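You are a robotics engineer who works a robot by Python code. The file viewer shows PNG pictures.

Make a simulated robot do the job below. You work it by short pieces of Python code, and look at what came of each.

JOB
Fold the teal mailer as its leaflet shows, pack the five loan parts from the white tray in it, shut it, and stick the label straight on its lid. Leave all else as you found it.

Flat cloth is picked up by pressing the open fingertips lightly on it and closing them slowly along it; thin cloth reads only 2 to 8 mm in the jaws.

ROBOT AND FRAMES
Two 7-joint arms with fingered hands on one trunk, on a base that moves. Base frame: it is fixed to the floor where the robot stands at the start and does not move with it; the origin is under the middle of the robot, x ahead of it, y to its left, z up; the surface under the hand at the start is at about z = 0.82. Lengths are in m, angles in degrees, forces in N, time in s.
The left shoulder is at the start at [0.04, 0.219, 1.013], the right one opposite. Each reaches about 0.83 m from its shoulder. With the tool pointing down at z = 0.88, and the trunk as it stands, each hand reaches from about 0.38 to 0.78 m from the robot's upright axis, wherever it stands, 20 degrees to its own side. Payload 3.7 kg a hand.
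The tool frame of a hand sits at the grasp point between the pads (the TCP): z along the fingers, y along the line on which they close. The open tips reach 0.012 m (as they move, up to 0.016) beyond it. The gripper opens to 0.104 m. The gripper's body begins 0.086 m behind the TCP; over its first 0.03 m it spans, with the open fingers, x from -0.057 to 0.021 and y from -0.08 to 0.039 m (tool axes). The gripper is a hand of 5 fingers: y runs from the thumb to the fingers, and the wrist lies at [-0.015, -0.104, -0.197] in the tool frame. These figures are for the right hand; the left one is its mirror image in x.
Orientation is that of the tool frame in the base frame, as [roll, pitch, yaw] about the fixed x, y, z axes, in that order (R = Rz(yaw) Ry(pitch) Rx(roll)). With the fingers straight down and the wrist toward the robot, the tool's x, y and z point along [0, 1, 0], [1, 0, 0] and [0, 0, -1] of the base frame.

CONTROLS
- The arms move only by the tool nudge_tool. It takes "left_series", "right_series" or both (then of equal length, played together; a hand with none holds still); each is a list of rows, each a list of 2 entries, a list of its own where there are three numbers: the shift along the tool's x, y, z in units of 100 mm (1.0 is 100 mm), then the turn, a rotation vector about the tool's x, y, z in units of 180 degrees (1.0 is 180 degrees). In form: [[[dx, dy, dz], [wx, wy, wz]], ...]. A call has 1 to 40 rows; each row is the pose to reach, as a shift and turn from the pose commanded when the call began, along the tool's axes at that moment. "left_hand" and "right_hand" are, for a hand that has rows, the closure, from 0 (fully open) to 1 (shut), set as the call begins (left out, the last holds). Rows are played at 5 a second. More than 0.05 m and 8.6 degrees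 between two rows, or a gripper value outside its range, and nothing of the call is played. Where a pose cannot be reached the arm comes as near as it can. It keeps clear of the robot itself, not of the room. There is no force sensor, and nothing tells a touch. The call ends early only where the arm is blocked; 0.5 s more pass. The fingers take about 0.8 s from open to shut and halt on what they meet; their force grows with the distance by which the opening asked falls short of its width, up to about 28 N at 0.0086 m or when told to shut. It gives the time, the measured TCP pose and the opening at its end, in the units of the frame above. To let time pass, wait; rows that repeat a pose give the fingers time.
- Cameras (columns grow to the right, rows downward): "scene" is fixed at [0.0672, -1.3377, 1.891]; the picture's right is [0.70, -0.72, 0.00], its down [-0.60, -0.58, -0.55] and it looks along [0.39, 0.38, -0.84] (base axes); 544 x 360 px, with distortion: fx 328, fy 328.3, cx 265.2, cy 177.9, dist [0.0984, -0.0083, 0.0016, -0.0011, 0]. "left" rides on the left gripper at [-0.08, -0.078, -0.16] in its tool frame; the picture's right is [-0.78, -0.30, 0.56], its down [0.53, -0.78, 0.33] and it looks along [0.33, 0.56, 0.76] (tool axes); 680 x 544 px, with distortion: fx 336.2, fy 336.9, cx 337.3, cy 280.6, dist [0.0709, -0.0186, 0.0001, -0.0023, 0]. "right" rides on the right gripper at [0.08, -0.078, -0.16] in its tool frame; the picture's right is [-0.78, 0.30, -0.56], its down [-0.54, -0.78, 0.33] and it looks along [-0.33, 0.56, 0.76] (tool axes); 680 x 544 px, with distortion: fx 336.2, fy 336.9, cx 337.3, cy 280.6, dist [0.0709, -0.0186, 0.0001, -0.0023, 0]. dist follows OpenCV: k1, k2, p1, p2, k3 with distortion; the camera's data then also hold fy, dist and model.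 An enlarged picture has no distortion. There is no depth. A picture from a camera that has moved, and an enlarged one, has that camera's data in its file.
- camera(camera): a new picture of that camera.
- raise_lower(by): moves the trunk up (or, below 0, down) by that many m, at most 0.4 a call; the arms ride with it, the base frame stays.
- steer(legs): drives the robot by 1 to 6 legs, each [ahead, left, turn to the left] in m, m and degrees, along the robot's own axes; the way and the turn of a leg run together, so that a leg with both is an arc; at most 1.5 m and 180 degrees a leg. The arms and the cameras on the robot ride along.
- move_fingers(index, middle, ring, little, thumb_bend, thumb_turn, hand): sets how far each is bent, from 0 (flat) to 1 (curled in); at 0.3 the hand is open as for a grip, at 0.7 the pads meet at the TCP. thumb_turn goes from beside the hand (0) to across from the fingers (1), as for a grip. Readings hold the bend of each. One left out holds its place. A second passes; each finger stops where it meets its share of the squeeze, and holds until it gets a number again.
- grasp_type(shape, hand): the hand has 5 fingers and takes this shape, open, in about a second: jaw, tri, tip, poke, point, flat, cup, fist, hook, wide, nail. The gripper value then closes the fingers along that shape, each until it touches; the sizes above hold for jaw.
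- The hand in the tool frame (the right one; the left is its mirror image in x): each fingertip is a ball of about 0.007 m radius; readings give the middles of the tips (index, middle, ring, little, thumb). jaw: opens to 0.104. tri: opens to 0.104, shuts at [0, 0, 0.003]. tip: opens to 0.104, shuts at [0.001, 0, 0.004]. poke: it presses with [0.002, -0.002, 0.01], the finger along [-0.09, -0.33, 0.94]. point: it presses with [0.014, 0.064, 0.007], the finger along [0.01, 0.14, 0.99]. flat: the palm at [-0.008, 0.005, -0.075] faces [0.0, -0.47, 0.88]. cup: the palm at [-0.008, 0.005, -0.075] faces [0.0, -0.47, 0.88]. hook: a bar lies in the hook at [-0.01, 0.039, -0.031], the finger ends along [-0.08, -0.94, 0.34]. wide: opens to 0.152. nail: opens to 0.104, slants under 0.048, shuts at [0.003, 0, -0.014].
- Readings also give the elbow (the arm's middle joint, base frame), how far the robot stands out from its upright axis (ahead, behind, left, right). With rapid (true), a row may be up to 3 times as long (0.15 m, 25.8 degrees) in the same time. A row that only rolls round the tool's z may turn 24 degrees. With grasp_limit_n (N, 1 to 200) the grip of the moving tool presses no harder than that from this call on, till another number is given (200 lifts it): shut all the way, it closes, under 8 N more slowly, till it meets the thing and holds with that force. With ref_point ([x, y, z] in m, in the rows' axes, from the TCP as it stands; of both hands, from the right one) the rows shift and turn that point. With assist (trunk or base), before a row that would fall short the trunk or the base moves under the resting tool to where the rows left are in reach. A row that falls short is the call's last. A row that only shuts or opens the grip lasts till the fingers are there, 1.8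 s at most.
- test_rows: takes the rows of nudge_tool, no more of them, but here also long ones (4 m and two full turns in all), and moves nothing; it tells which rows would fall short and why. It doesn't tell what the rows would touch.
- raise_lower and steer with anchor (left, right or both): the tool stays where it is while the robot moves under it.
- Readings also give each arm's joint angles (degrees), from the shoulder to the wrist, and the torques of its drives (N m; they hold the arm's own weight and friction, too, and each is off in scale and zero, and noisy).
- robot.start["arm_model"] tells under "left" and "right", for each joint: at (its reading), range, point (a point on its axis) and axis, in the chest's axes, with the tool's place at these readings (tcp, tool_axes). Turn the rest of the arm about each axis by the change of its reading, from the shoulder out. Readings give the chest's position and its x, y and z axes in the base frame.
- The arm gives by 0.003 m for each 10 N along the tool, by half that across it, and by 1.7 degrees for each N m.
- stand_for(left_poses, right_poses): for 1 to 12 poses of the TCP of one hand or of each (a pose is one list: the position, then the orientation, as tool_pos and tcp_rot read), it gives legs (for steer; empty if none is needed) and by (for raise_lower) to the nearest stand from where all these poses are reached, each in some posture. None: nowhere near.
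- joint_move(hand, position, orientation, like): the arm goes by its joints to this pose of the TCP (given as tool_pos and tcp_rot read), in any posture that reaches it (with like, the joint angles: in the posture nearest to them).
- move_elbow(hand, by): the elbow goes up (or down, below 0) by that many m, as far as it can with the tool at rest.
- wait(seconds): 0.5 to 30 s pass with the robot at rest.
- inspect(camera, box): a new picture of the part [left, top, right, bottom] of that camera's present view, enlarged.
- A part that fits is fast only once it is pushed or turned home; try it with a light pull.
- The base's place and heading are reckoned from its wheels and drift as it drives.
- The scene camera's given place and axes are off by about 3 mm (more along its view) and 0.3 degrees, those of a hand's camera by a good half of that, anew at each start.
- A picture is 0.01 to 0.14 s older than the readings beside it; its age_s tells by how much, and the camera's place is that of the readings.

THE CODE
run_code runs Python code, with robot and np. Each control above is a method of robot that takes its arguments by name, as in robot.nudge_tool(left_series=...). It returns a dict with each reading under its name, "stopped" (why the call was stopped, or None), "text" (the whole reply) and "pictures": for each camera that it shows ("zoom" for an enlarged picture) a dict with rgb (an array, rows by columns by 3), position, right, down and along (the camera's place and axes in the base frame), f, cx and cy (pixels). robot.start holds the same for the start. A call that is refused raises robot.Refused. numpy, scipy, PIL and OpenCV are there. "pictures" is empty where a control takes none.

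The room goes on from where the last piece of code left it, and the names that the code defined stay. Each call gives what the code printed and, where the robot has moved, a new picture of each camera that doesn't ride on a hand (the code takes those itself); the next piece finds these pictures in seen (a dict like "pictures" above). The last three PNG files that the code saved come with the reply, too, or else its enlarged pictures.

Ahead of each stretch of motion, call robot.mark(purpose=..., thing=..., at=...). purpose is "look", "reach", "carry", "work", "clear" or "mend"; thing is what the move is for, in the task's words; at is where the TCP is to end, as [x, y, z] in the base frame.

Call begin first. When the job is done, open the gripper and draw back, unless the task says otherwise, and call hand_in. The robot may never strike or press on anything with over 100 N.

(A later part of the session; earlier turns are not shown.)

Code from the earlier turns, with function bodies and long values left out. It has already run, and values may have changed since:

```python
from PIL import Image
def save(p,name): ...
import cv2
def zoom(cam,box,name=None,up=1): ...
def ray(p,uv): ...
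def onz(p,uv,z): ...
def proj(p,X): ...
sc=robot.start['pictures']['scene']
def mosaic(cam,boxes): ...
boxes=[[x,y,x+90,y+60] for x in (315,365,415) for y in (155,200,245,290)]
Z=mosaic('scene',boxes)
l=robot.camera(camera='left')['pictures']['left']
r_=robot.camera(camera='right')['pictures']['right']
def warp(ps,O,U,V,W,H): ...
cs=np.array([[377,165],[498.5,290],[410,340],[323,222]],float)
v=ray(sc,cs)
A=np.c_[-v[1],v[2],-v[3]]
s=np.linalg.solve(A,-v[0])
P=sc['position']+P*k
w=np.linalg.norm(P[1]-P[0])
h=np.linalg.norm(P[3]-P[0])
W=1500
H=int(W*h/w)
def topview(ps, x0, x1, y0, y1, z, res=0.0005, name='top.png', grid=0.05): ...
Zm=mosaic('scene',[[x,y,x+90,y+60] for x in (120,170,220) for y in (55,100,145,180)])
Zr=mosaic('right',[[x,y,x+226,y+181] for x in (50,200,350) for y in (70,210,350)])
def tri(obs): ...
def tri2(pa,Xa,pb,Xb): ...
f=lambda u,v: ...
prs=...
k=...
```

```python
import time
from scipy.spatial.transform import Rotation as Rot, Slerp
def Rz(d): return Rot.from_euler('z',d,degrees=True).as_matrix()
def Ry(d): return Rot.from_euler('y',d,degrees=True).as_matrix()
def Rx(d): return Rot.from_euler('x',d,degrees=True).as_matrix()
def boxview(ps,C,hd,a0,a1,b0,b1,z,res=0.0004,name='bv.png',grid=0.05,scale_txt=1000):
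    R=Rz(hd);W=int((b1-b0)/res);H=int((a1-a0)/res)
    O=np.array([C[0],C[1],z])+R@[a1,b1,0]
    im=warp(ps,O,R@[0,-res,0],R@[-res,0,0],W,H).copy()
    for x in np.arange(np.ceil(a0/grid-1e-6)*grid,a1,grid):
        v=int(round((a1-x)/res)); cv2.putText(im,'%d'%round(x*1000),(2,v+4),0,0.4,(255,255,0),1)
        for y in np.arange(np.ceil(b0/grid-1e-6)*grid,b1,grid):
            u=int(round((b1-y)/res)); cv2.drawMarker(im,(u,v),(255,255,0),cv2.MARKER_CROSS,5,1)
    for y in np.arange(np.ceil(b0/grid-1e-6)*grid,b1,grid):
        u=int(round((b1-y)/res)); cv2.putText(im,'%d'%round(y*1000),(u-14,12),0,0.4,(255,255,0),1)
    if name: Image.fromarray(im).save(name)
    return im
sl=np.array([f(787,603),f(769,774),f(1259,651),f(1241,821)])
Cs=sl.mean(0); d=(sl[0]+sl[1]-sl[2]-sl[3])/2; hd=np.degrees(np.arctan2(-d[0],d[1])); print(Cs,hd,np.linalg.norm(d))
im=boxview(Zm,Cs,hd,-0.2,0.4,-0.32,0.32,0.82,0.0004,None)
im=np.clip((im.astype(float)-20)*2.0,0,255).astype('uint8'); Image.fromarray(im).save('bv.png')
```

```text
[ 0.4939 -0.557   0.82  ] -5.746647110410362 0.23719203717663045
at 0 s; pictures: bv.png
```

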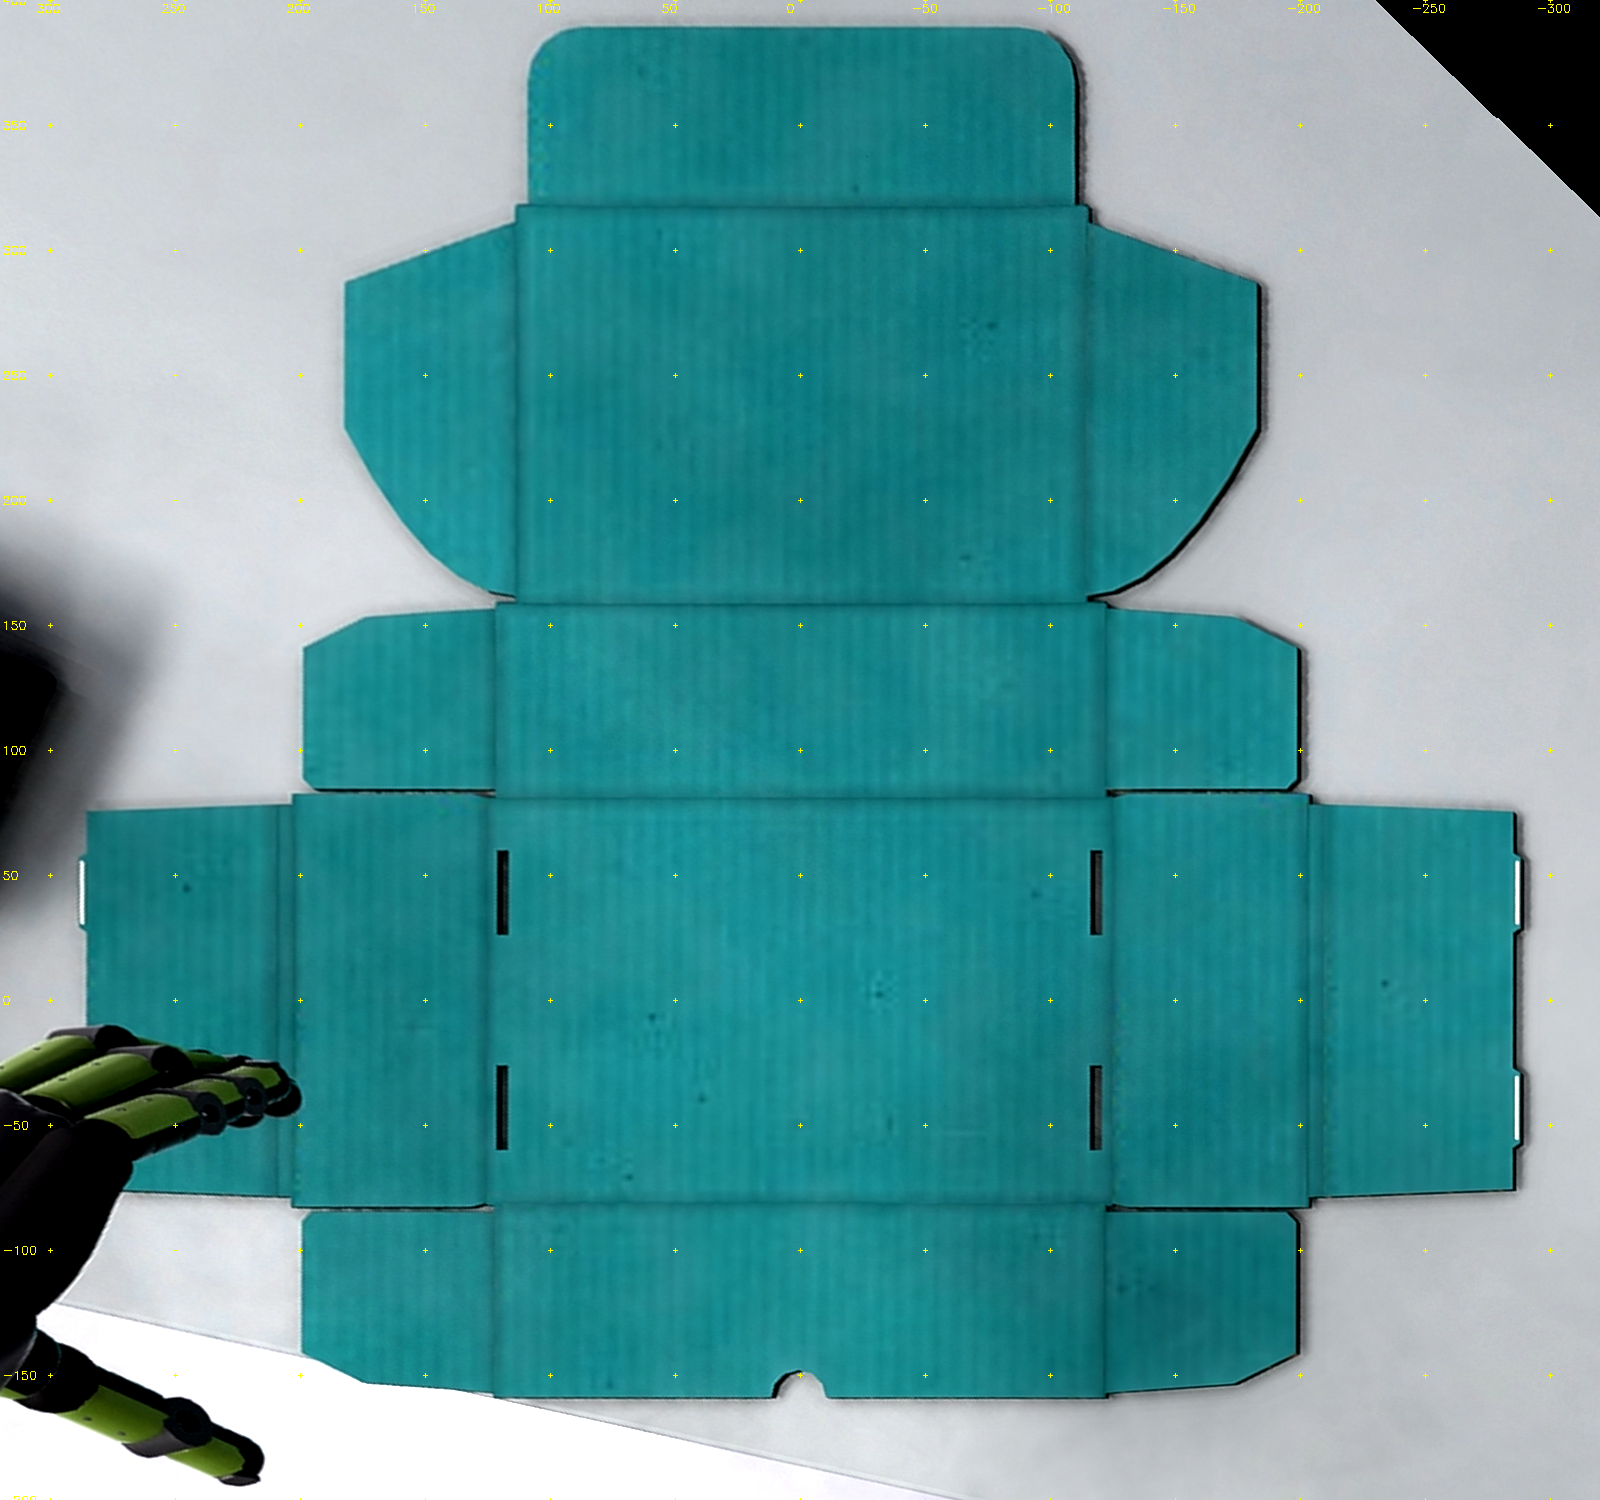

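```python
from scipy.optimize import least_squares
AM=robot.start['arm_model']
def rodr(a,t):
    K=np.array([[0,-a[2],a[1]],[a[2],0,-a[0]],[-a[1],a[0],0]]); return np.eye(3)+np.sin(t)*K+(1-np.cos(t))*K@K
ARM={}
for h in ('left','right'):
    m=AM[h]; ax=np.array(m['axis']); ax/=np.linalg.norm(ax,axis=1,keepdims=True)
    ARM[h]=dict(at=np.array(m['at']),rng=np.array(m['range']),pt=np.array(m['point']),ax=ax,tcp=np.array(m['tcp']),R=Rot.from_matrix(np.array(m['tool_axes']).T).as_matrix())
def fk(h,q):
    A=ARM[h];R=np.eye(3);t=np.zeros(3);P=[];AX=[]
    for i in range(7):
        P.append(R@A['pt'][i]+t);AX.append(R@A['ax'][i])
        Ri=rodr(A['ax'][i],np.radians(q[i]-A['at'][i])); t=t+R@(A['pt'][i]-Ri@A['pt'][i]); R=R@Ri
    return R@A['tcp']+t,R@A['R'],np.array(P),np.array(AX)
def ik(h,p,R,q0,it=80):
    A=ARM[h];q=np.array(q0,float);mid=A['rng'].mean(1);hw=(A['rng'][:,1]-A['rng'][:,0])/2
    for k in range(it):
        pp,RR,P,AX=fk(h,q)
        e=np.r_[p-pp,0.2*Rot.from_matrix(R@RR.T).as_rotvec()]
        J=np.r_[np.cross(AX,pp-P).T,0.2*AX.T]
        Ji=J.T@np.linalg.inv(J@J.T+1e-4*np.eye(6))
        g=-((q-mid)/hw)**5*0.5
        dq=Ji@e+(np.eye(7)-Ji@J)@g*(1 if k<it-10 else 0)
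        s=np.abs(dq).max(); dq*=min(1,0.3/max(s,1e-9))
        q=np.clip(q+np.degrees(dq),A['rng'][:,0],A['rng'][:,1])
    pp,RR,P,AX=fk(h,q)
    return q,np.linalg.norm(p-pp)+0.2*np.linalg.norm(Rot.from_matrix(R@RR.T).as_rotvec()),P
R0=np.array([[0,1,0],[1,0,0],[0,0,-1.]])
def ori(psi,tau=0,rho=0):
    # psi: heading of tool y; tau: wrist lowered; rho: roll about the heading
    return Rz(psi)@Rx(rho)@Ry(-tau)@R0
QN={'left':[20,40,0,90,0,-30,0],'right':[20,40,0,90,0,-30,0]}
def chk(h,pB,R,D,zc,side=0,q0=None):
    p=np.array([D+pB[0],pB[1]+side,0.817+pB[2]-zc])
    q,e,P=ik(h,p,R,ARM['right']['at'] if q0 is None else q0)
    A=ARM[h];mg=np.minimum(q-A['rng'][:,0],A['rng'][:,1]-q).min()
    return 'err %.3f mg %3.0f q %s elbow %s wrist %s'%(e,mg,np.round(q).astype(int),np.round(P[3]+[0,0,zc],2),np.round(P[5]+[0,0,zc],2))
tests=[('hold','left',(0,0.04,0),ori(-70)),('hold side','left',(0,0.22,0),ori(-20)),
('front scoop0','right',(-0.145,-0.05,0.01),ori(0,25)),('front scoop30','right',(-0.145,-0.05,0.01),ori(30,25)),
('front over','right',(-0.03,-0.05,0.06),ori(10,35)),
('wing scoop','right',(0.21,-0.16,0.01),ori(55,25)),('lid up','right',(0.09,-0.15,0.13),ori(90,45)),
('side scoop','right',(0,-0.27,0.01),ori(90,25)),('side pinch','right',(0,-0.12,0.04),ori(90,0)),('side scoop L','left',(0,0.27,0.01),ori(-90,25))]
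for D,zc in ((0.47,1.01),(0.47,1.15),(0.53,1.15)):
    print(D,zc)
    for n,h,p,R in tests: print('  %-14s'%n,chk(h,p,R,D,zc))
```

```text
0.47 1.01
  hold           err 0.013 mg   0 q [-66 147  58 102 118 -32 -16] elbow [0.29 0.38 1.11] wrist [0.45 0.15 1.01]
  hold side      err 0.000 mg  17 q [-44 130  32 120  73 -33  55] elbow [0.2  0.46 1.15] wrist [0.38 0.27 1.01]
  front scoop0   err 0.064 mg   0 q [ -5 -11 -52 144 -51 -95  11] elbow [ 0.02 -0.14  0.7 ] wrist [ 0.16 -0.04  0.94]
  front scoop30  err 0.154 mg   0 q [ 45  46 -66 144  11 -86  61] elbow [ 0.21 -0.43  0.85] wrist [ 0.24 -0.15  0.93]
  front over     err 0.048 mg   0 q [-66 147  60 142  18 -89 118] elbow [ 0.29 -0.37  1.11] wrist [ 0.25 -0.11  0.99]
  wing scoop     err 0.228 mg   0 q [-66 142  63  64 164 -33 -76] elbow [ 0.28 -0.4   1.11] wrist [ 0.56 -0.31  1.11]
  lid up         err 0.000 mg  22 q [ 64  27 -20  57 116 -93 -65] elbow [ 0.3  -0.36  0.9 ] wrist [ 0.57 -0.36  1.01]
  side scoop     err 0.000 mg  23 q [ 48  53 -31  76 122 -92 -73] elbow [ 0.2  -0.46  0.89] wrist [ 0.48 -0.45  0.96]
  side pinch     err 0.000 mg   2 q [-64 139  59  93 142 -54 -59] elbow [ 0.27 -0.41  1.11] wrist [ 0.48 -0.22  1.05]
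  side scoop L   err 0.000 mg  24 q [ 49  53 -31  77 121 -91 -72] elbow [0.2  0.47 0.89] wrist [0.49 0.45 0.96]
0.47 1.15
  hold           err 0.000 mg  48 q [ 54  32 -65  96  70 -60 -16] elbow [0.27 0.37 0.99] wrist [0.45 0.14 1.01]
  hold side      err 0.000 mg  30 q [ 38  56 -52 114  44 -61  32] elbow [0.17 0.47 1.01] wrist [0.38 0.27 1.01]
  front scoop0   err 0.000 mg   8 q [-14  13 -50 136 -48 -73  45] elbow [-0.03 -0.27  0.84] wrist [ 0.15 -0.06  0.96]
  front scoop30  err 0.000 mg   3 q [ -8  34 -43 141  -9 -54  32] elbow [ 0.02 -0.39  0.88] wrist [ 0.18 -0.15  0.96]
  front over     err 0.000 mg  14 q [  7  20 -44 130 -26 -65  44] elbow [ 0.09 -0.31  0.85] wrist [ 0.25 -0.1   0.98]
  wing scoop     err 0.000 mg  35 q [ 54  16 -19  37  83 -60 -74] elbow [ 0.3  -0.3   0.99] wrist [ 0.59 -0.31  0.96]
  lid up         err 0.000 mg  22 q [ 53  24 -20  49 113 -93 -83] elbow [ 0.28 -0.34  0.99] wrist [ 0.57 -0.36  1.01]
  side scoop     err 0.000 mg  26 q [ 37  45 -29  65 114 -89 -90] elbow [ 0.19 -0.43  0.98] wrist [ 0.48 -0.45  0.96]
  side pinch     err 0.000 mg  44 q [ 59  41 -63  91  95 -71 -50] elbow [ 0.26 -0.41  1.03] wrist [ 0.48 -0.22  1.05]
  side scoop L   err 0.000 mg  26 q [ 37  45 -29  66 114 -89 -90] elbow [0.19 0.44 0.98] wrist [0.49 0.45 0.96]
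0.53 1.15
  hold           err 0.000 mg  48 q [ 57  25 -63  80  76 -61 -28] elbow [0.29 0.34 1.  ] wrist [0.51 0.14 1.01]
  hold side      err 0.000 mg  44 q [ 46  49 -54 100  48 -60  25] elbow [0.21 0.45 1.  ] wrist [0.44 0.27 1.01]
  front scoop0   err 0.000 mg  14 q [ -4  11 -45 130 -38 -74  43] elbow [ 0.03 -0.26  0.84] wrist [ 0.21 -0.06  0.96]
  front scoop30  err 0.000 mg  11 q [  3  32 -41 133   1 -54  29] elbow [ 0.07 -0.38  0.88] wrist [ 0.24 -0.15  0.96]
  front over     err 0.000 mg  24 q [ 19  22 -46 120 -20 -62  48] elbow [ 0.15 -0.32  0.87] wrist [ 0.31 -0.1   0.98]
  wing scoop     err 0.041 mg   0 q [ 71   7 -19   2  88 -58 -94] elbow [ 0.34 -0.25  1.07] wrist [ 0.62 -0.29  0.97]
  lid up         err 0.018 mg   0 q [  76   14  -12    2   95 -101 -104] elbow [ 0.34 -0.29  1.1 ] wrist [ 0.62 -0.36  1.02]
  side scoop     err 0.000 mg  20 q [ 52  35 -34  40 109 -95 -99] elbow [ 0.26 -0.39  1.  ] wrist [ 0.54 -0.45  0.96]
  side pinch     err 0.000 mg  40 q [ 64  32 -62  73  96 -75 -59] elbow [ 0.29 -0.37  1.04] wrist [ 0.54 -0.22  1.05]
  side scoop L   err 0.000 mg  21 q [ 52  35 -35  41 109 -94 -98] elbow [0.26 0.39 1.  ] wrist [0.55 0.45 0.96]
at 0 s; pictures: none, as the robot has not moved
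```

```python
def show(r,keys=('tool_pos','tcp_rot','finger_gap','joint angles')):
    print('t',r.get('clock'),'stopped',r.get('stopped'),'base',r.get('robot x, y, heading'),'chest',r.get('chest position'))
    for h in ('left','right'):
        print(' ',h,[r.get(h+'_'+k) for k in keys])
robot.mark(purpose='reach',thing='teal mailer',at=[0.48,-0.57,1.18])
r=robot.raise_lower(by=0.14); show(r)
r=robot.steer(legs=[[0.015,-0.507,-5.95]]); show(r); print(r['text'])
last=r
l=robot.camera(camera='left')['pictures']['left']; r_=robot.camera(camera='right')['pictures']['right']
save(l,'l.png'); save(r_,'r.png')
```

```text
t 2.3 stopped None base [0.0015, 0.0027, 0.2] chest [0.001, -0.0036, 1.1503]
  left [[0.4895, -0.0195, 1.1811], [-179.9, -0.2, 90.0], 0.1035, [99.1, 6.3, -56.6, 87.9, 58.0, -115.3, 65.9]]
  right [[0.3567, -0.4768, 1.1376], [-179.9, -0.1, 90.0], 0.1037, [13.1, 80.5, 35.6, 108.3, 85.2, -103.4, 13.0]]
t 6.2 stopped None base [-0.0101, -0.5053, -5.7] chest [-0.0082, -0.5098, 1.1495]
  left [[0.4741, -0.5751, 1.1821], [-179.9, -0.2, 84.1], 0.1035, [99.2, 6.2, -56.6, 87.8, 58.0, -115.3, 65.8]]
  right [[0.2969, -1.0181, 1.1388], [-179.9, -0.2, 84.0], 0.1037, [13.1, 80.6, 35.5, 108.1, 85.2, -103.3, 12.9]]
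clock: 6.2
left_tool_pos: [0.4741, -0.5751, 1.1821]
left_tcp_rot: [-179.9, -0.2, 84.1]
left_finger_gap: 0.1035
left_shape: jaw
left_bend: [0.3, 0.3, 0.3, 0.3, 0.3, 0.97]
left_fingertips: [[-0.0055, 0.0579, 0.0027], [0.0102, 0.0591, 0.0038], [0.0279, 0.0598, -0.0005], [0.0433, 0.0568, -0.019], [0.0002, -0.059, 0.002]]
left_joint angles: [99.2, 6.2, -56.6, 87.8, 58.0, -115.3, 65.8]
left_joint torques: [23.12, 1.47, 6.82, -0.61, -0.55, 0.59, 0.07]
left_elbow: [0.3604, -0.3076, 1.2105]
right_tool_pos: [0.2969, -1.0181, 1.1388]
right_tcp_rot: [-179.9, -0.2, 84.0]
right_finger_gap: 0.1037
right_shape: jaw
right_bend: [0.3, 0.3, 0.3, 0.3, 0.3, 0.97]
right_fingertips: [[0.0066, 0.058, 0.003], [-0.0108, 0.0589, 0.004], [-0.0271, 0.059, 0.0001], [-0.0429, 0.0571, -0.019], [0.0003, -0.0589, 0.0022]]
right_joint angles: [13.1, 80.6, 35.5, 108.1, 85.2, -103.3, 12.9]
right_joint torques: [5.48, 13.61, 4.21, -0.26, 0.13, 0.87, -0.16]
right_elbow: [0.0015, -1.0424, 1.1155]
trunk travel left (down, up): [-0.388, 0.084]
robot x, y, heading: [-0.0101, -0.5053, -5.7]
stands out: [0.564, 0.352, 0.303, 0.599]
chest position: [-0.0082, -0.5098, 1.1495]
chest axes: [[0.9948, -0.1018, -0.0014], [0.1018, 0.9948, 0.0029], [0.0011, -0.003, 1.0]]
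at 6 s; pictures: scene, l.png, r.png
```

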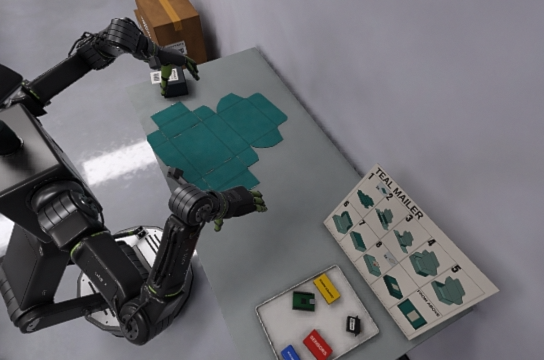

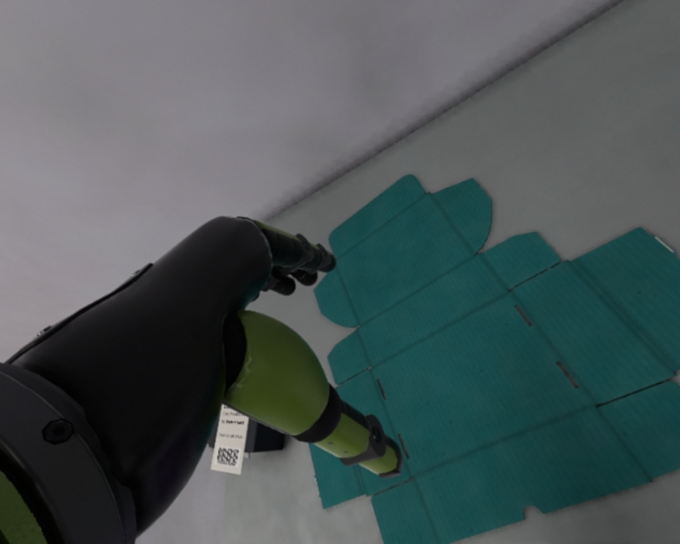

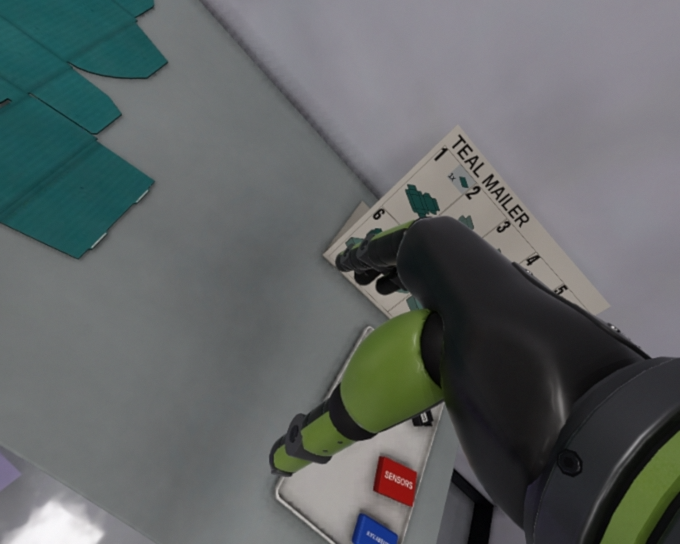

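```python
Zl=mosaic('left',[[x,y,x+226,y+181] for x in (280,454) for y in (160,270,363)])
Zr=mosaic('right',[[0,0,226,181],[0,110,226,291]])
a=boxview(Zl,Cs,hd,-0.2,0.4,-0.32,0.32,0.819,0.0008,None);b=boxview(Zr,Cs,hd,-0.2,0.4,-0.32,0.32,0.819,0.0008,None)
Image.fromarray(np.hstack([a,b])).save('bv.png')
a=zoom('right',[255,400,368,490])['rgb'];b=zoom('right',[320,215,433,305])['rgb']
Image.fromarray(np.clip(np.hstack([a,b])*1.8,0,255).astype('uint8')).save('a.png')
a=zoom('scene',[195,175,285,235])['rgb'];b=zoom('scene',[130,40,220,100])['rgb']
Image.fromarray(np.clip(np.hstack([a,b])*1.5,0,255).astype('uint8')).resize((1632,540),Image.LANCZOS).save('b.png')
```

```text
at 6 s; pictures: bv.png, a.png, b.png
```

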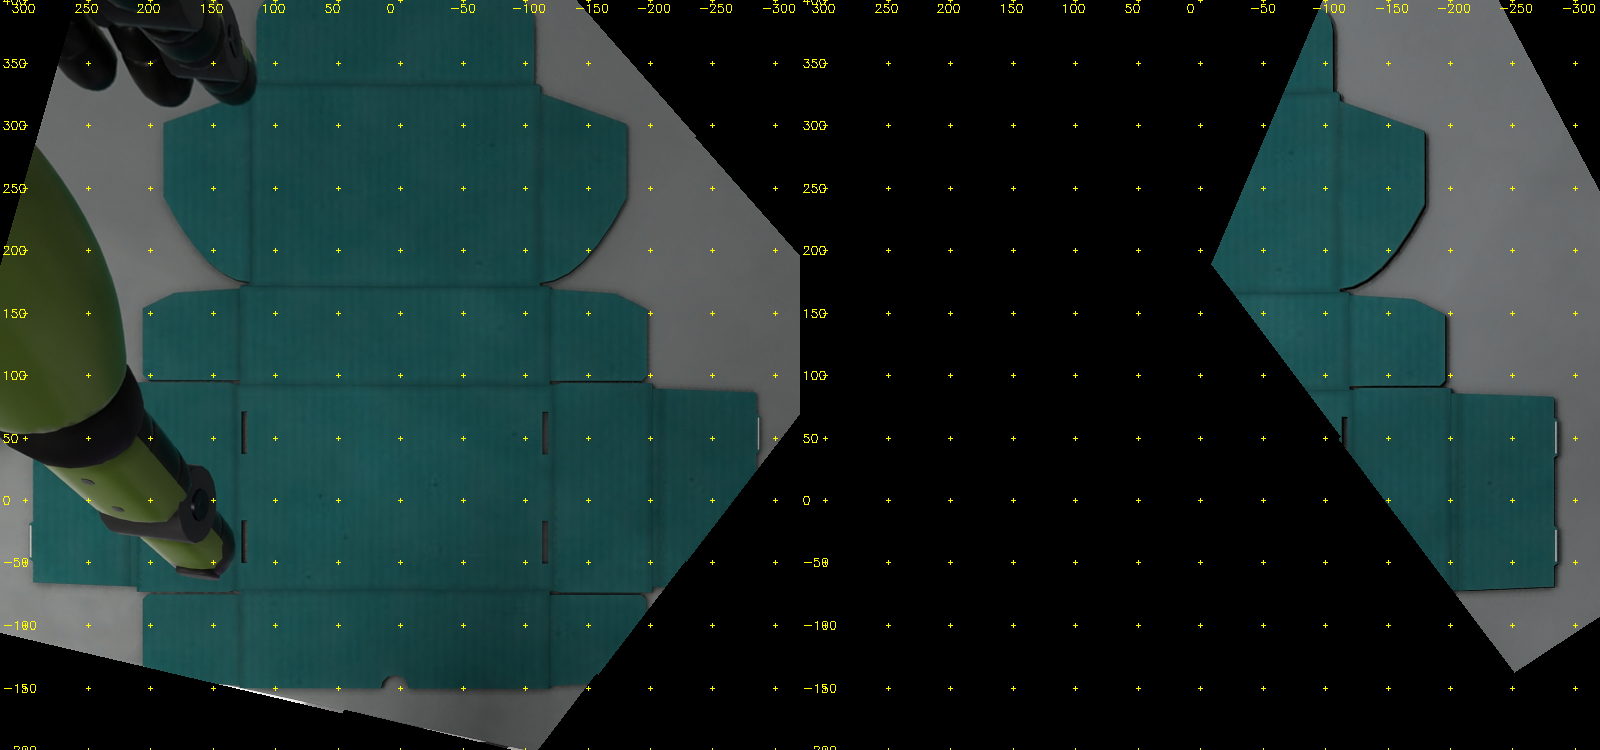

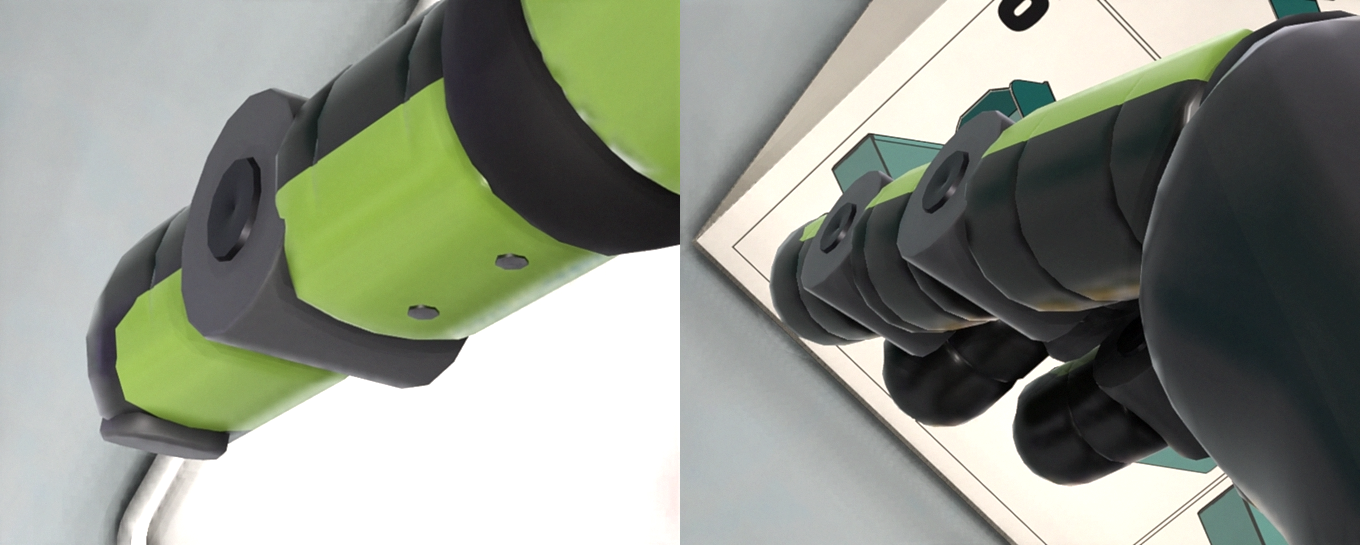

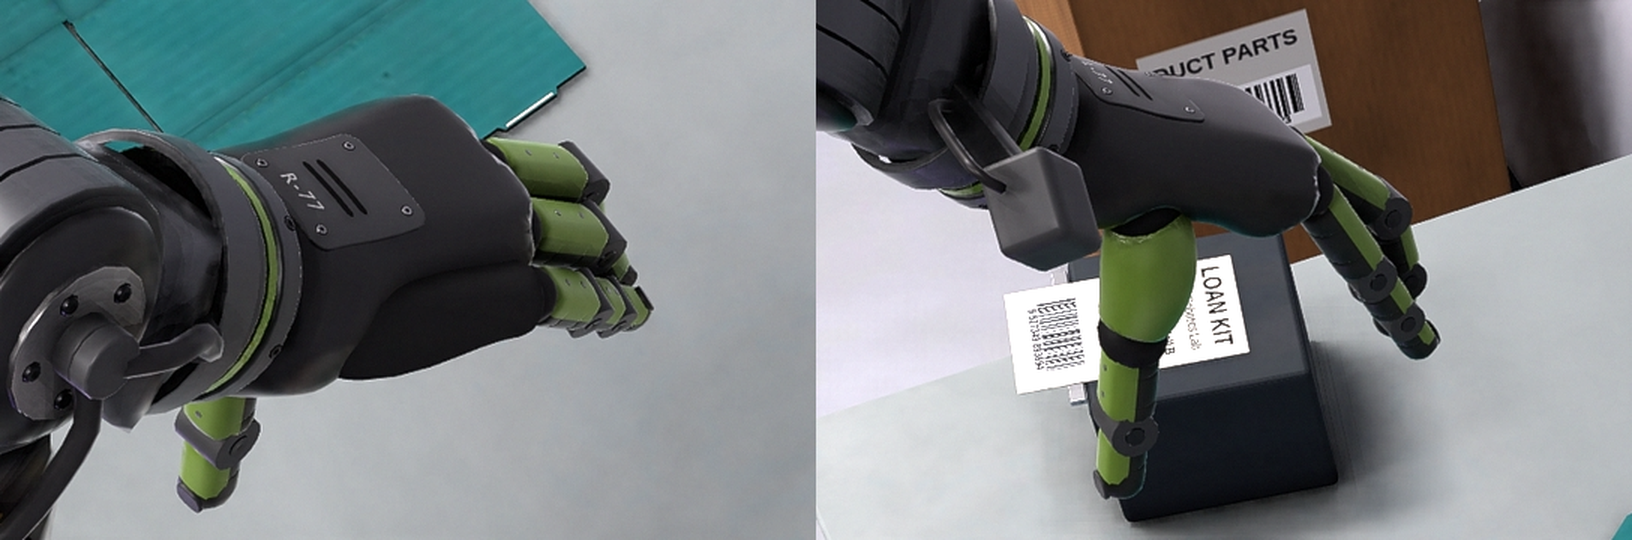

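```python
def pose_of(r,h): return np.array(r[h+'_tool_pos'],float),Rot.from_euler('xyz',r[h+'_tcp_rot'],degrees=True).as_matrix()
CMD={h:pose_of(last,h) for h in ('left','right')}
def toolray(p,h,uv,r=None):
    P,R=pose_of(r or last,h); return R.T@(p['position']-P), ray(p,uv)@R
def on_toolx(p,h,uv,x):
    o,v=toolray(p,h,uv); return o+v*((x-o[0])/v[:,0])[:,None]
print('thumb IP',on_toolx(r_,'right',[293.8,435],0.009))
print('thumb MCP',on_toolx(r_,'right',[347,410],0.004))
print('thumb nail',on_toolx(r_,'right',[[272,472],[292,475]],0.005),on_toolx(r_,'right',[[292,475]],-0.005))
print('DIP',on_toolx(r_,'right',[346.3,253],0.014),'PIP',on_toolx(r_,'right',[364.5,245.3],0.016))
P,R=pose_of(last,'right'); print(proj(r_,P+np.array(last['right_fingertips'])@R.T))
# left hand from the scene camera
zl=zoom('scene',[130,40,220,100])
pts={'thumbIP':(1135,435),'thumbMCP':(1132,345),'thumbbase':(1150,225),'thumbtip':(1120,482),'iMCP':(1320,195),'iPIP':(1378,282),'iDIP':(1410,325),'itip':(1420,342),'cam':(1045,210)}
for k,(u,v) in pts.items():
    uv=[(u-816)/1.5,v/1.5]; x={'cam':-0.08,'thumbIP':-0.009,'iPIP':-0.016,'iDIP':-0.014,'itip':-0.0055,'iMCP':-0.012}.get(k,0)
    print(k,on_toolx(zl,'left',uv,x))
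```

```text
thumb IP [[ 0.009  -0.0538 -0.0129]]
thumb MCP [[ 0.004  -0.0423 -0.0407]]
thumb nail [[ 0.005  -0.0681  0.0036]
 [ 0.005  -0.0677 -0.0157]] [[-0.005  -0.0662  0.0035]]
DIP [[ 0.014   0.0546 -0.006 ]] PIP [[ 0.016   0.0455 -0.0308]]
[[348.4579 260.8937]
 [367.3569 274.5855]
 [388.4538 285.2937]
 [424.7028 290.9748]
 [289.9818 453.5061]]
thumbIP [[-0.009  -0.0594 -0.0106]]
thumbMCP [[ 0.     -0.0478 -0.0369]]
thumbbase [[ 0.     -0.0299 -0.0764]]
thumbtip [[-0.     -0.0666  0.0126]]
iMCP [[-0.012   0.0256 -0.0678]]
iPIP [[-0.016   0.0375 -0.0285]]
iDIP [[-0.014   0.047  -0.0036]]
itip [[-0.0055  0.0535  0.013 ]]
cam [[-0.08   -0.0885 -0.1596]]
at 6 s; pictures: 060_zoom.png
```

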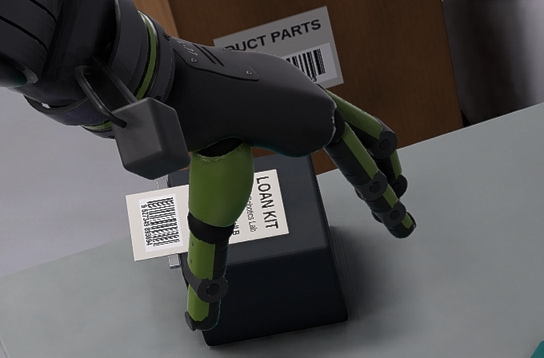

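```python
from scipy.ndimage import gaussian_filter1d
HS=('left','right')
BOX=dict(C=np.array([*(Cs+Rz(hd)@[0.008,0.004,0])[:2],0.817]),hd=hd)
def Bp(p): return BOX['C']+Rz(BOX['hd'])@np.array(p,float)
def BR(R): return Rz(BOX['hd'])@R
def toB(X): return (np.array(X)-BOX['C'])@Rz(BOX['hd'])
def W(p,R,off=(0,0,0)):
    # pose that puts tool point off at box point p, with box-frame orientation R
    Rw=BR(R); return (Bp(p)-Rw@np.array(off,float),Rw)
def dense(start,wps,v,w,smooth):
    ps=[start]+list(wps);S=[0]
    for a,b in zip(ps[:-1],ps[1:]):
        S.append(S[-1]+max(np.linalg.norm(a[0]-b[0])/v,np.degrees(Rot.from_matrix(a[1].T@b[1]).magnitude())/w,1e-4))
    S=np.array(S);s=np.linspace(0,S[-1],400)
    P=np.array([np.interp(s,S,[p[0][i] for p in ps]) for i in range(3)]).T
    Q=Slerp(S,Rot.from_matrix([p[1] for p in ps]))(np.clip(s,0,S[-1])).as_quat()
    for i in range(1,len(Q)):
        if Q[i]@Q[i-1]<0: Q[i]*=-1
    if smooth and len(wps)>1:
        sg=min(smooth/S[-1]*400,60); k=int(4*sg)+1
        def sm(A):
            A2=np.r_[2*A[0]-A[k:0:-1],A,2*A[-1]-A[-2:-k-2:-1]]; return gaussian_filter1d(A2,sg,axis=0)[k:-k]
        P=sm(P);Q=sm(Q)
    return P,Q,S[-1]
def plan(paths,v=0.035,w=6.5,smooth=0.6,n=None,ease=True):
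    D={h:dense(CMD[h],p,v,w,smooth) for h,p in paths.items()}
    L=max(d[2] for d in D.values()); N=n or max(1,int(np.ceil(L+(1 if (ease and L>2) else 0))))
    wt=np.ones(N)
    if ease and N>3: wt[0]=0.55;wt[-1]=0.45
    u=np.cumsum(wt)/wt.sum()*399
    out={}
    for h,(P,Q,_) in D.items():
        out[h]=[(np.array([np.interp(x,np.arange(400),P[:,i]) for i in range(3)]),Rot.from_quat([np.interp(x,np.arange(400),Q[:,i]) for i in range(4)]).as_matrix()) for x in u]
    return out
def rows(h,poses,start=None):
    p0,r0=start or CMD[h]
    return [[list(map(float,r0.T@(p-p0)*10)),list(map(float,Rot.from_matrix(r0.T@R).as_rotvec()/np.pi))] for p,R in poses]
def test(pl):
    t=robot.test_rows(**{h+'_series':rows(h,p) for h,p in pl.items()}); return t['text']
def status(r):
    print('t=%.1f'%r['clock'],'STOPPED '+str(r['stopped']) if r['stopped'] else '')
    for h in HS:
        p,R=pose_of(r,h)
        print('  %s B'%h[0],np.round(toB(p)*1000,1),'err',np.round((p-CMD[h][0])@Rz(BOX['hd'])*1000,1),'%.1fdeg'%np.degrees(Rot.from_matrix(R.T@CMD[h][1]).magnitude()),'gap',r[h+'_finger_gap'],'q',np.round(r[h+'_joint angles']).astype(int),'elb z',r[h+'_elbow'][2])
LOG=[]
def play(pl,quiet=False,**kw):
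    global last
    N=len(next(iter(pl.values())))
    for i in range(0,N,40):
        r=robot.nudge_tool(**{h+'_series':rows(h,p[i:i+40]) for h,p in pl.items()},**kw); last=r; LOG.append(r)
        for h,p in pl.items(): CMD[h]=p[i:i+40][-1]
        if r['stopped']:
            print(r['text'][:700]); break
    if not quiet: status(r)
    return r
def go(L=None,R=None,v=0.035,w=6.5,smooth=0.6,n=None,ease=True,quiet=False,**kw):
    paths={}
    if L is not None: paths['left']=L
    if R is not None: paths['right']=R
    return play(plan(paths,v,w,smooth,n,ease),quiet,**kw)
def tips(h,r=None):
    r=r or last; p,R=pose_of(r,h); return toB(p+np.array(r[h+'_fingertips'])@R.T)
def cam(c,name=None,gain=1.4):
    p=robot.camera(camera=c)['pictures'][c]
    if name: Image.fromarray(np.clip(p['rgb']*gain,0,255).astype('uint8')).save(name)
    return p
Lpre=W((0.015,0.085,0.05),ori(-75)); Rpre=W((-0.14,-0.05,0.07),ori(15,20))
pl=plan({'left':[Lpre],'right':[W((-0.13,-0.22,0.15),ori(12,12)),Rpre]})
print(len(pl['left']),test(pl))
```

```text
16 right hand would fall short: row 8, 9, 10, 11, 12, 13, 14, 15, 16 (row 8: joint 4 at its end (1 is at the shoulder); short by 0.006 m and 0.0 degrees; another posture of the arm reaches the last pose; with assist the robot looks for a place from which the rows are in reach)
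left fingertips at the last pose, as now bent (base frame): [[0.528, -0.529, 0.864], [0.545, -0.527, 0.863], [0.562, -0.525, 0.867], [0.576, -0.52, 0.886], [0.515, -0.412, 0.865]]
right fingertips at the last pose, as now bent (base frame): [[0.41, -0.573, 0.905], [0.414, -0.589, 0.904], [0.415, -0.606, 0.908], [0.41, -0.623, 0.925], [0.302, -0.597, 0.865]]
at 6 s; pictures: scene
```

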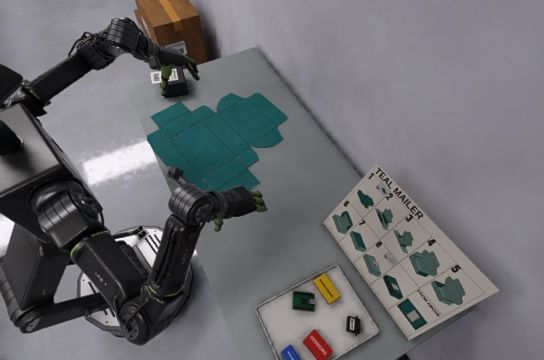

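```python
for psi,tau,b in ((15,20,-0.05),(0,15,-0.03),(30,20,-0.03),(10,10,-0.03)):
    pl=plan({'right':[W((-0.07,-0.25,0.13),ori(psi,tau*0.6)),W((-0.12,b,0.05),ori(psi,tau)),W((-0.15,b,0.012),ori(psi,tau))]})
    print(psi,tau,b,len(pl['right']),test(pl)[:260])
```

```text
15 20 -0.05 18 every row is in reach
right fingertips at the last pose, as now bent (base frame): [[0.4, -0.572, 0.847], [0.404, -0.588, 0.846], [0.406, -0.605, 0.85], [0.4, -0.622, 0.867], [0.292, -0.596, 0.807]]
0 15 -0.03 19 every row is in reach
right fingertips at the last pose, as now bent (base frame): [[0.405, -0.567, 0.842], [0.405, -0.584, 0.841], [0.402, -0.6, 0.845], [0.394, -0.615, 0.863], [0.292, -0.562, 0.812]]
30 20 -0.03 19 every row is in reach
right fingertips at the last pose, as now bent (base frame): [[0.396, -0.539, 0.847], [0.405, -0.554, 0.846], [0.41, -0.57, 0.85], [0.409, -0.587, 0.867], [0.299, -0.59, 0.807]]
10 10 -0.03 19 every row is in reach
right fingertips at the last pose, as now bent (base frame): [[0.405, -0.557, 0.837], [0.408, -0.573, 0.836], [0.408, -0.59, 0.84], [0.404, -0.606, 0.858], [0.291, -0.571, 0.817]]
at 6 s; pictures: scene
```

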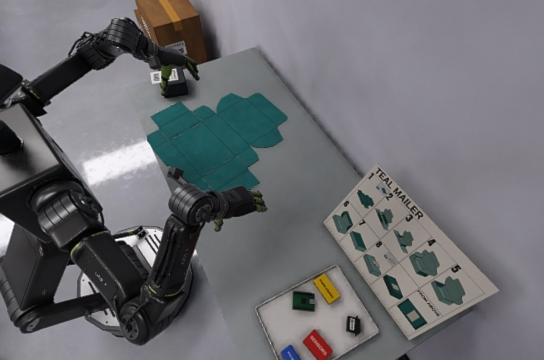

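```python
robot.mark(purpose='reach',thing='teal mailer',at=list(Bp((-0.135,-0.04,0.04))))
r=robot.grasp_type(shape='nail',hand='right'); print(r['right_fingertips'],r['right_bend'])
go(L=[W((0.015,0.085,0.035),ori(-75))],R=[W((-0.07,-0.25,0.13),ori(10,9)),W((-0.135,-0.04,0.045),ori(10,15))],right_hand=0.6)
print(last['right_fingertips'],last['right_bend'])
l=cam('left','l.png'); r_=cam('right','r.png')
```

```text
[[-0.0003, 0.0573, 0.0036], [-0.0088, -0.003, -0.0434], [-0.0246, -0.0081, -0.0502], [-0.0372, -0.0085, -0.0571], [0.0003, -0.0589, 0.0022]] [0.31, 0.9, 0.92, 0.93, 0.3, 0.97]
t=11.7 
  l B [14.5 85.7 35.1] err [-0.5  0.7  0.1] 0.5deg gap 0.1035 q [ 61  33 -62  83  86 -66 -36] elb z 1.0252
  r B [-137.4  -36.9   45.4] err [-2.4  3.1  0.4] 0.2deg gap 0.0419 q [ 25  23 -60 136  -9 -96  54] elb z 0.8826
[[0.0013, 0.0276, -0.0125], [-0.009, -0.0041, -0.0467], [-0.0252, -0.0067, -0.0544], [-0.0363, -0.0084, -0.0625], [0.0021, -0.0294, -0.0156]] [0.63, 0.93, 0.95, 0.96, 0.41, 1.0]
at 12 s; pictures: scene, l.png, r.png
```

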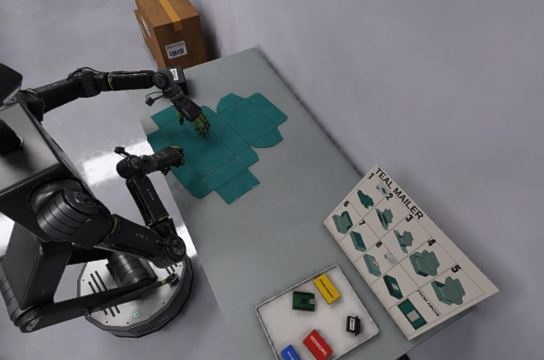

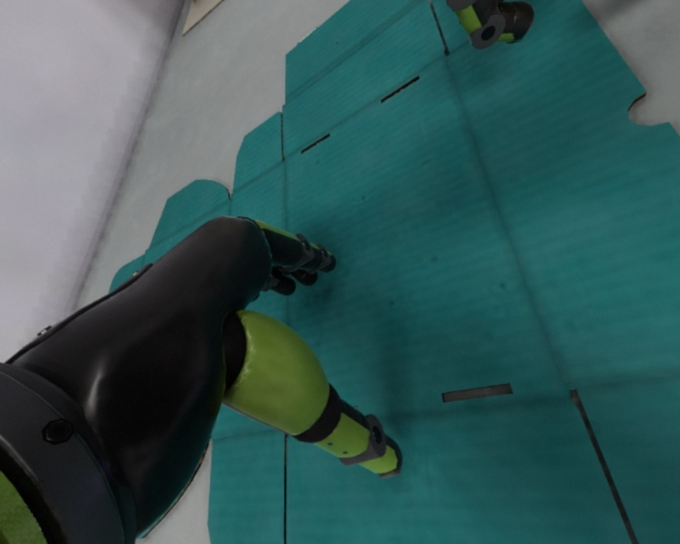

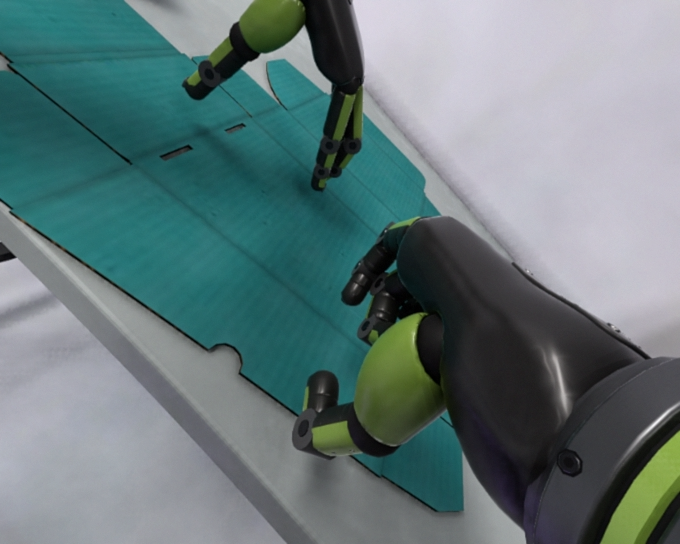

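```python
def sync(*hs):
    for h in hs or HS: CMD[h]=(pose_of(last,h)[0],CMD[h][1])
sync()
z1=zoom('right',[265,360,378,465]); im=np.clip(z1['rgb']*1.8,0,255).astype('uint8').copy()
P,R=pose_of(last,'right')
for X in P+np.array(last['right_fingertips'])@R.T:
    u,v=proj(z1,X)[0]; cv2.circle(im,(int(u),int(v)),3,(255,0,0),-1)
Image.fromarray(im).save('a.png')
print('IP',on_toolx(r_,'right',[304,432],0.011))
Zl=mosaic('left',[[x,y,x+340,y+272] for x in (200,340) for y in (0,140,272)])
Zr=mosaic('right',[[x,y,x+340,y+272] for x in (0,170) for y in (0,140,272)])
a=boxview(Zl,BOX['C'],hd,-0.2,0.2,-0.2,0.2,0.819,0.0005,None);b=boxview(Zr,BOX['C'],hd,-0.2,0.2,-0.2,0.2,0.819,0.0005,None)
Image.fromarray(np.clip(np.hstack([a,b])*1.5,0,255).astype('uint8')).save('bv.png')
```

```text
IP [[ 0.011  -0.0524 -0.0259]]
at 12 s; pictures: a.png, bv.png
```

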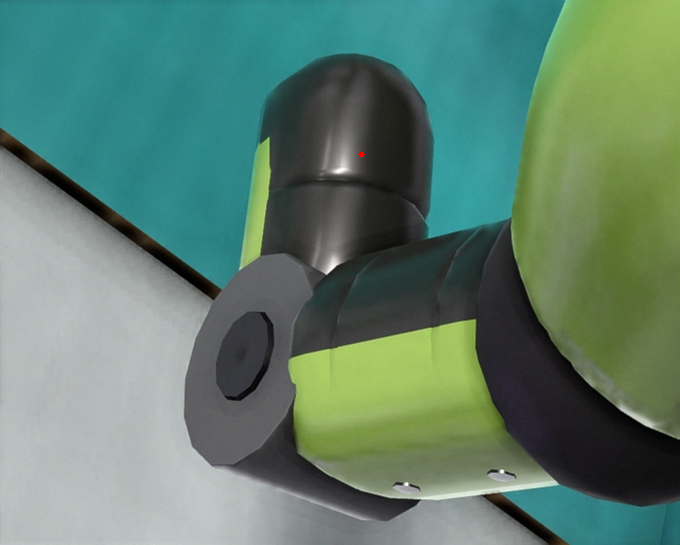

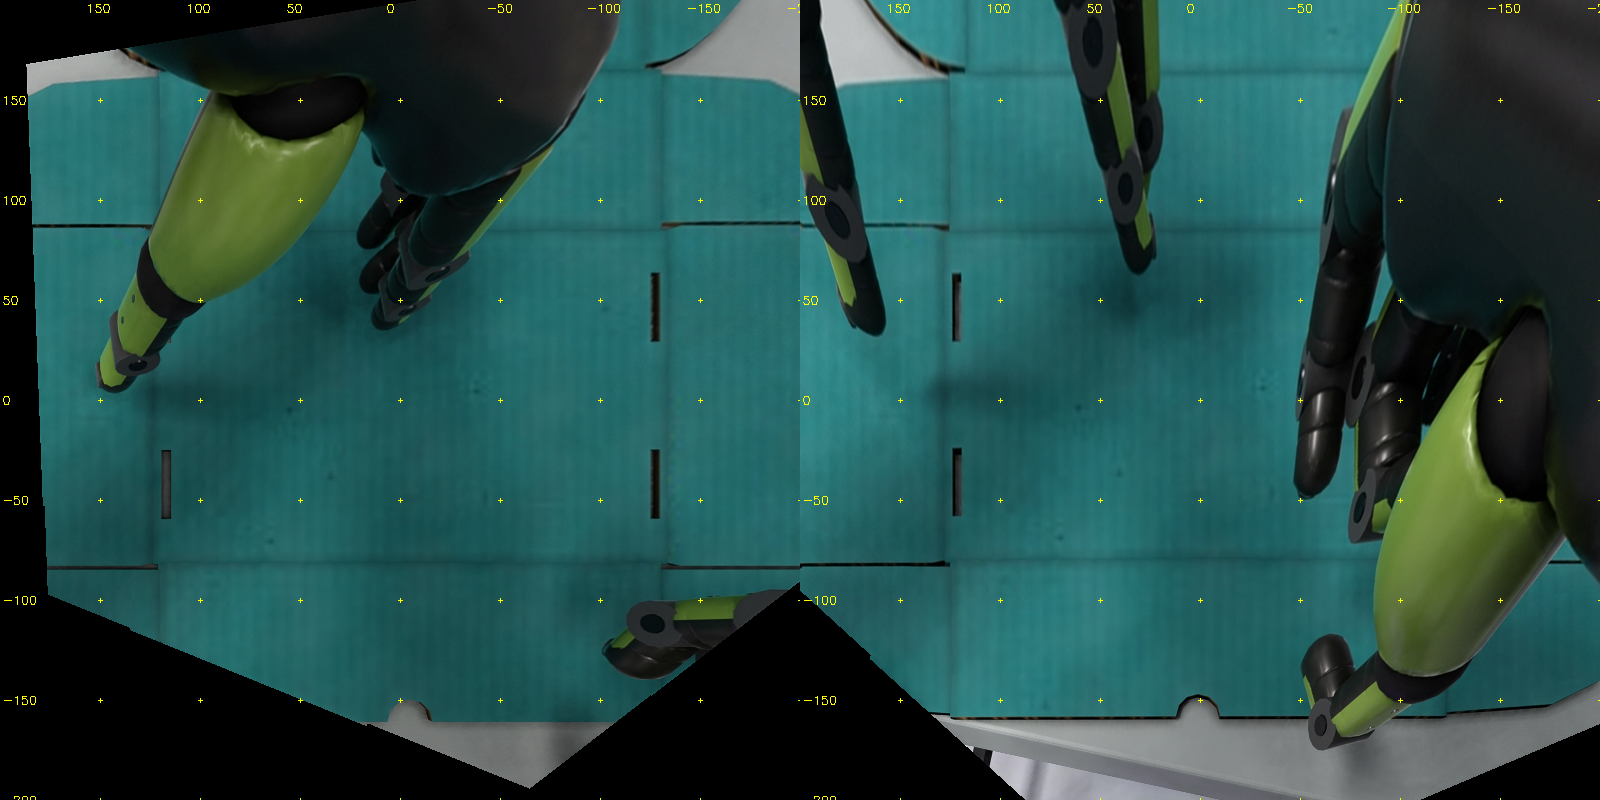

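```python
BOX['C']=Bp((-0.002,0,0.005))
TH=np.array([0.002,-0.0294,-0.0156])
robot.mark(purpose='reach',thing='teal mailer',at=list(W((-0.174,-0.04,0.014),ori(5,10),TH)[0]))
go(L=[W((0.015,0.085,0.011),ori(-75))],R=[W((-0.174,-0.04,0.014),ori(5,10),TH)],v=0.015)
print(tips('left')*1000,last['left_fingertips'],last['left_bend'],last['left_joint torques']);print(tips('right')*1000)
l=cam('left','l.png'); r_=cam('right','r.png')
u,v=proj(l,Bp(tips('right')[4]))[0]; print(u,v)
z=zoom('left',[max(0,min(566,u-57)),max(0,v-45),max(0,min(566,u-57))+113,max(0,v-45)+90]); Image.fromarray(np.clip(z['rgb']*1.6,0,255).astype('uint8')).save('a.png')
```

```text
t=12.9 
  l B [13.  86.3 12.1] err [-2.   1.3  1.1] 0.6deg gap 0.1034 q [ 59  33 -63  82  85 -64 -37] elb z 1.0147
  r B [-141.6  -41.8    5.4] err [ 0.7 -2.5  1.7] 0.2deg gap 0.0419 q [ 23  22 -61 131 -10 -98  57] elb z 0.8744
[[ 23.      28.9444   9.8235]
 [ 38.456   31.9339   8.6771]
 [ 55.7166  35.9762  12.9201]
 [ 69.8014  43.0865  31.3448]
 [ -2.4428 143.1864   9.6875]] [[-0.0055, 0.0579, 0.0027], [0.0102, 0.0591, 0.0038], [0.0279, 0.0598, -0.0005], [0.0433, 0.0568, -0.019], [0.0002, -0.059, 0.002]] [0.3, 0.3, 0.3, 0.3, 0.3, 0.97] [20.84, 0.66, 6.88, 0.76, 0.19, 0.79, 0.04]
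[[-116.785   -38.1969   22.5005]
 [-152.8728  -51.7395   50.6942]
 [-155.3026  -68.2114   57.854 ]
 [-157.3764  -79.5297   65.5551]
 [-173.2996  -42.4958   15.6541]]
667.7467788609769 -33.1215489712942
at 13 s; pictures: scene, l.png, r.png, a.png
```

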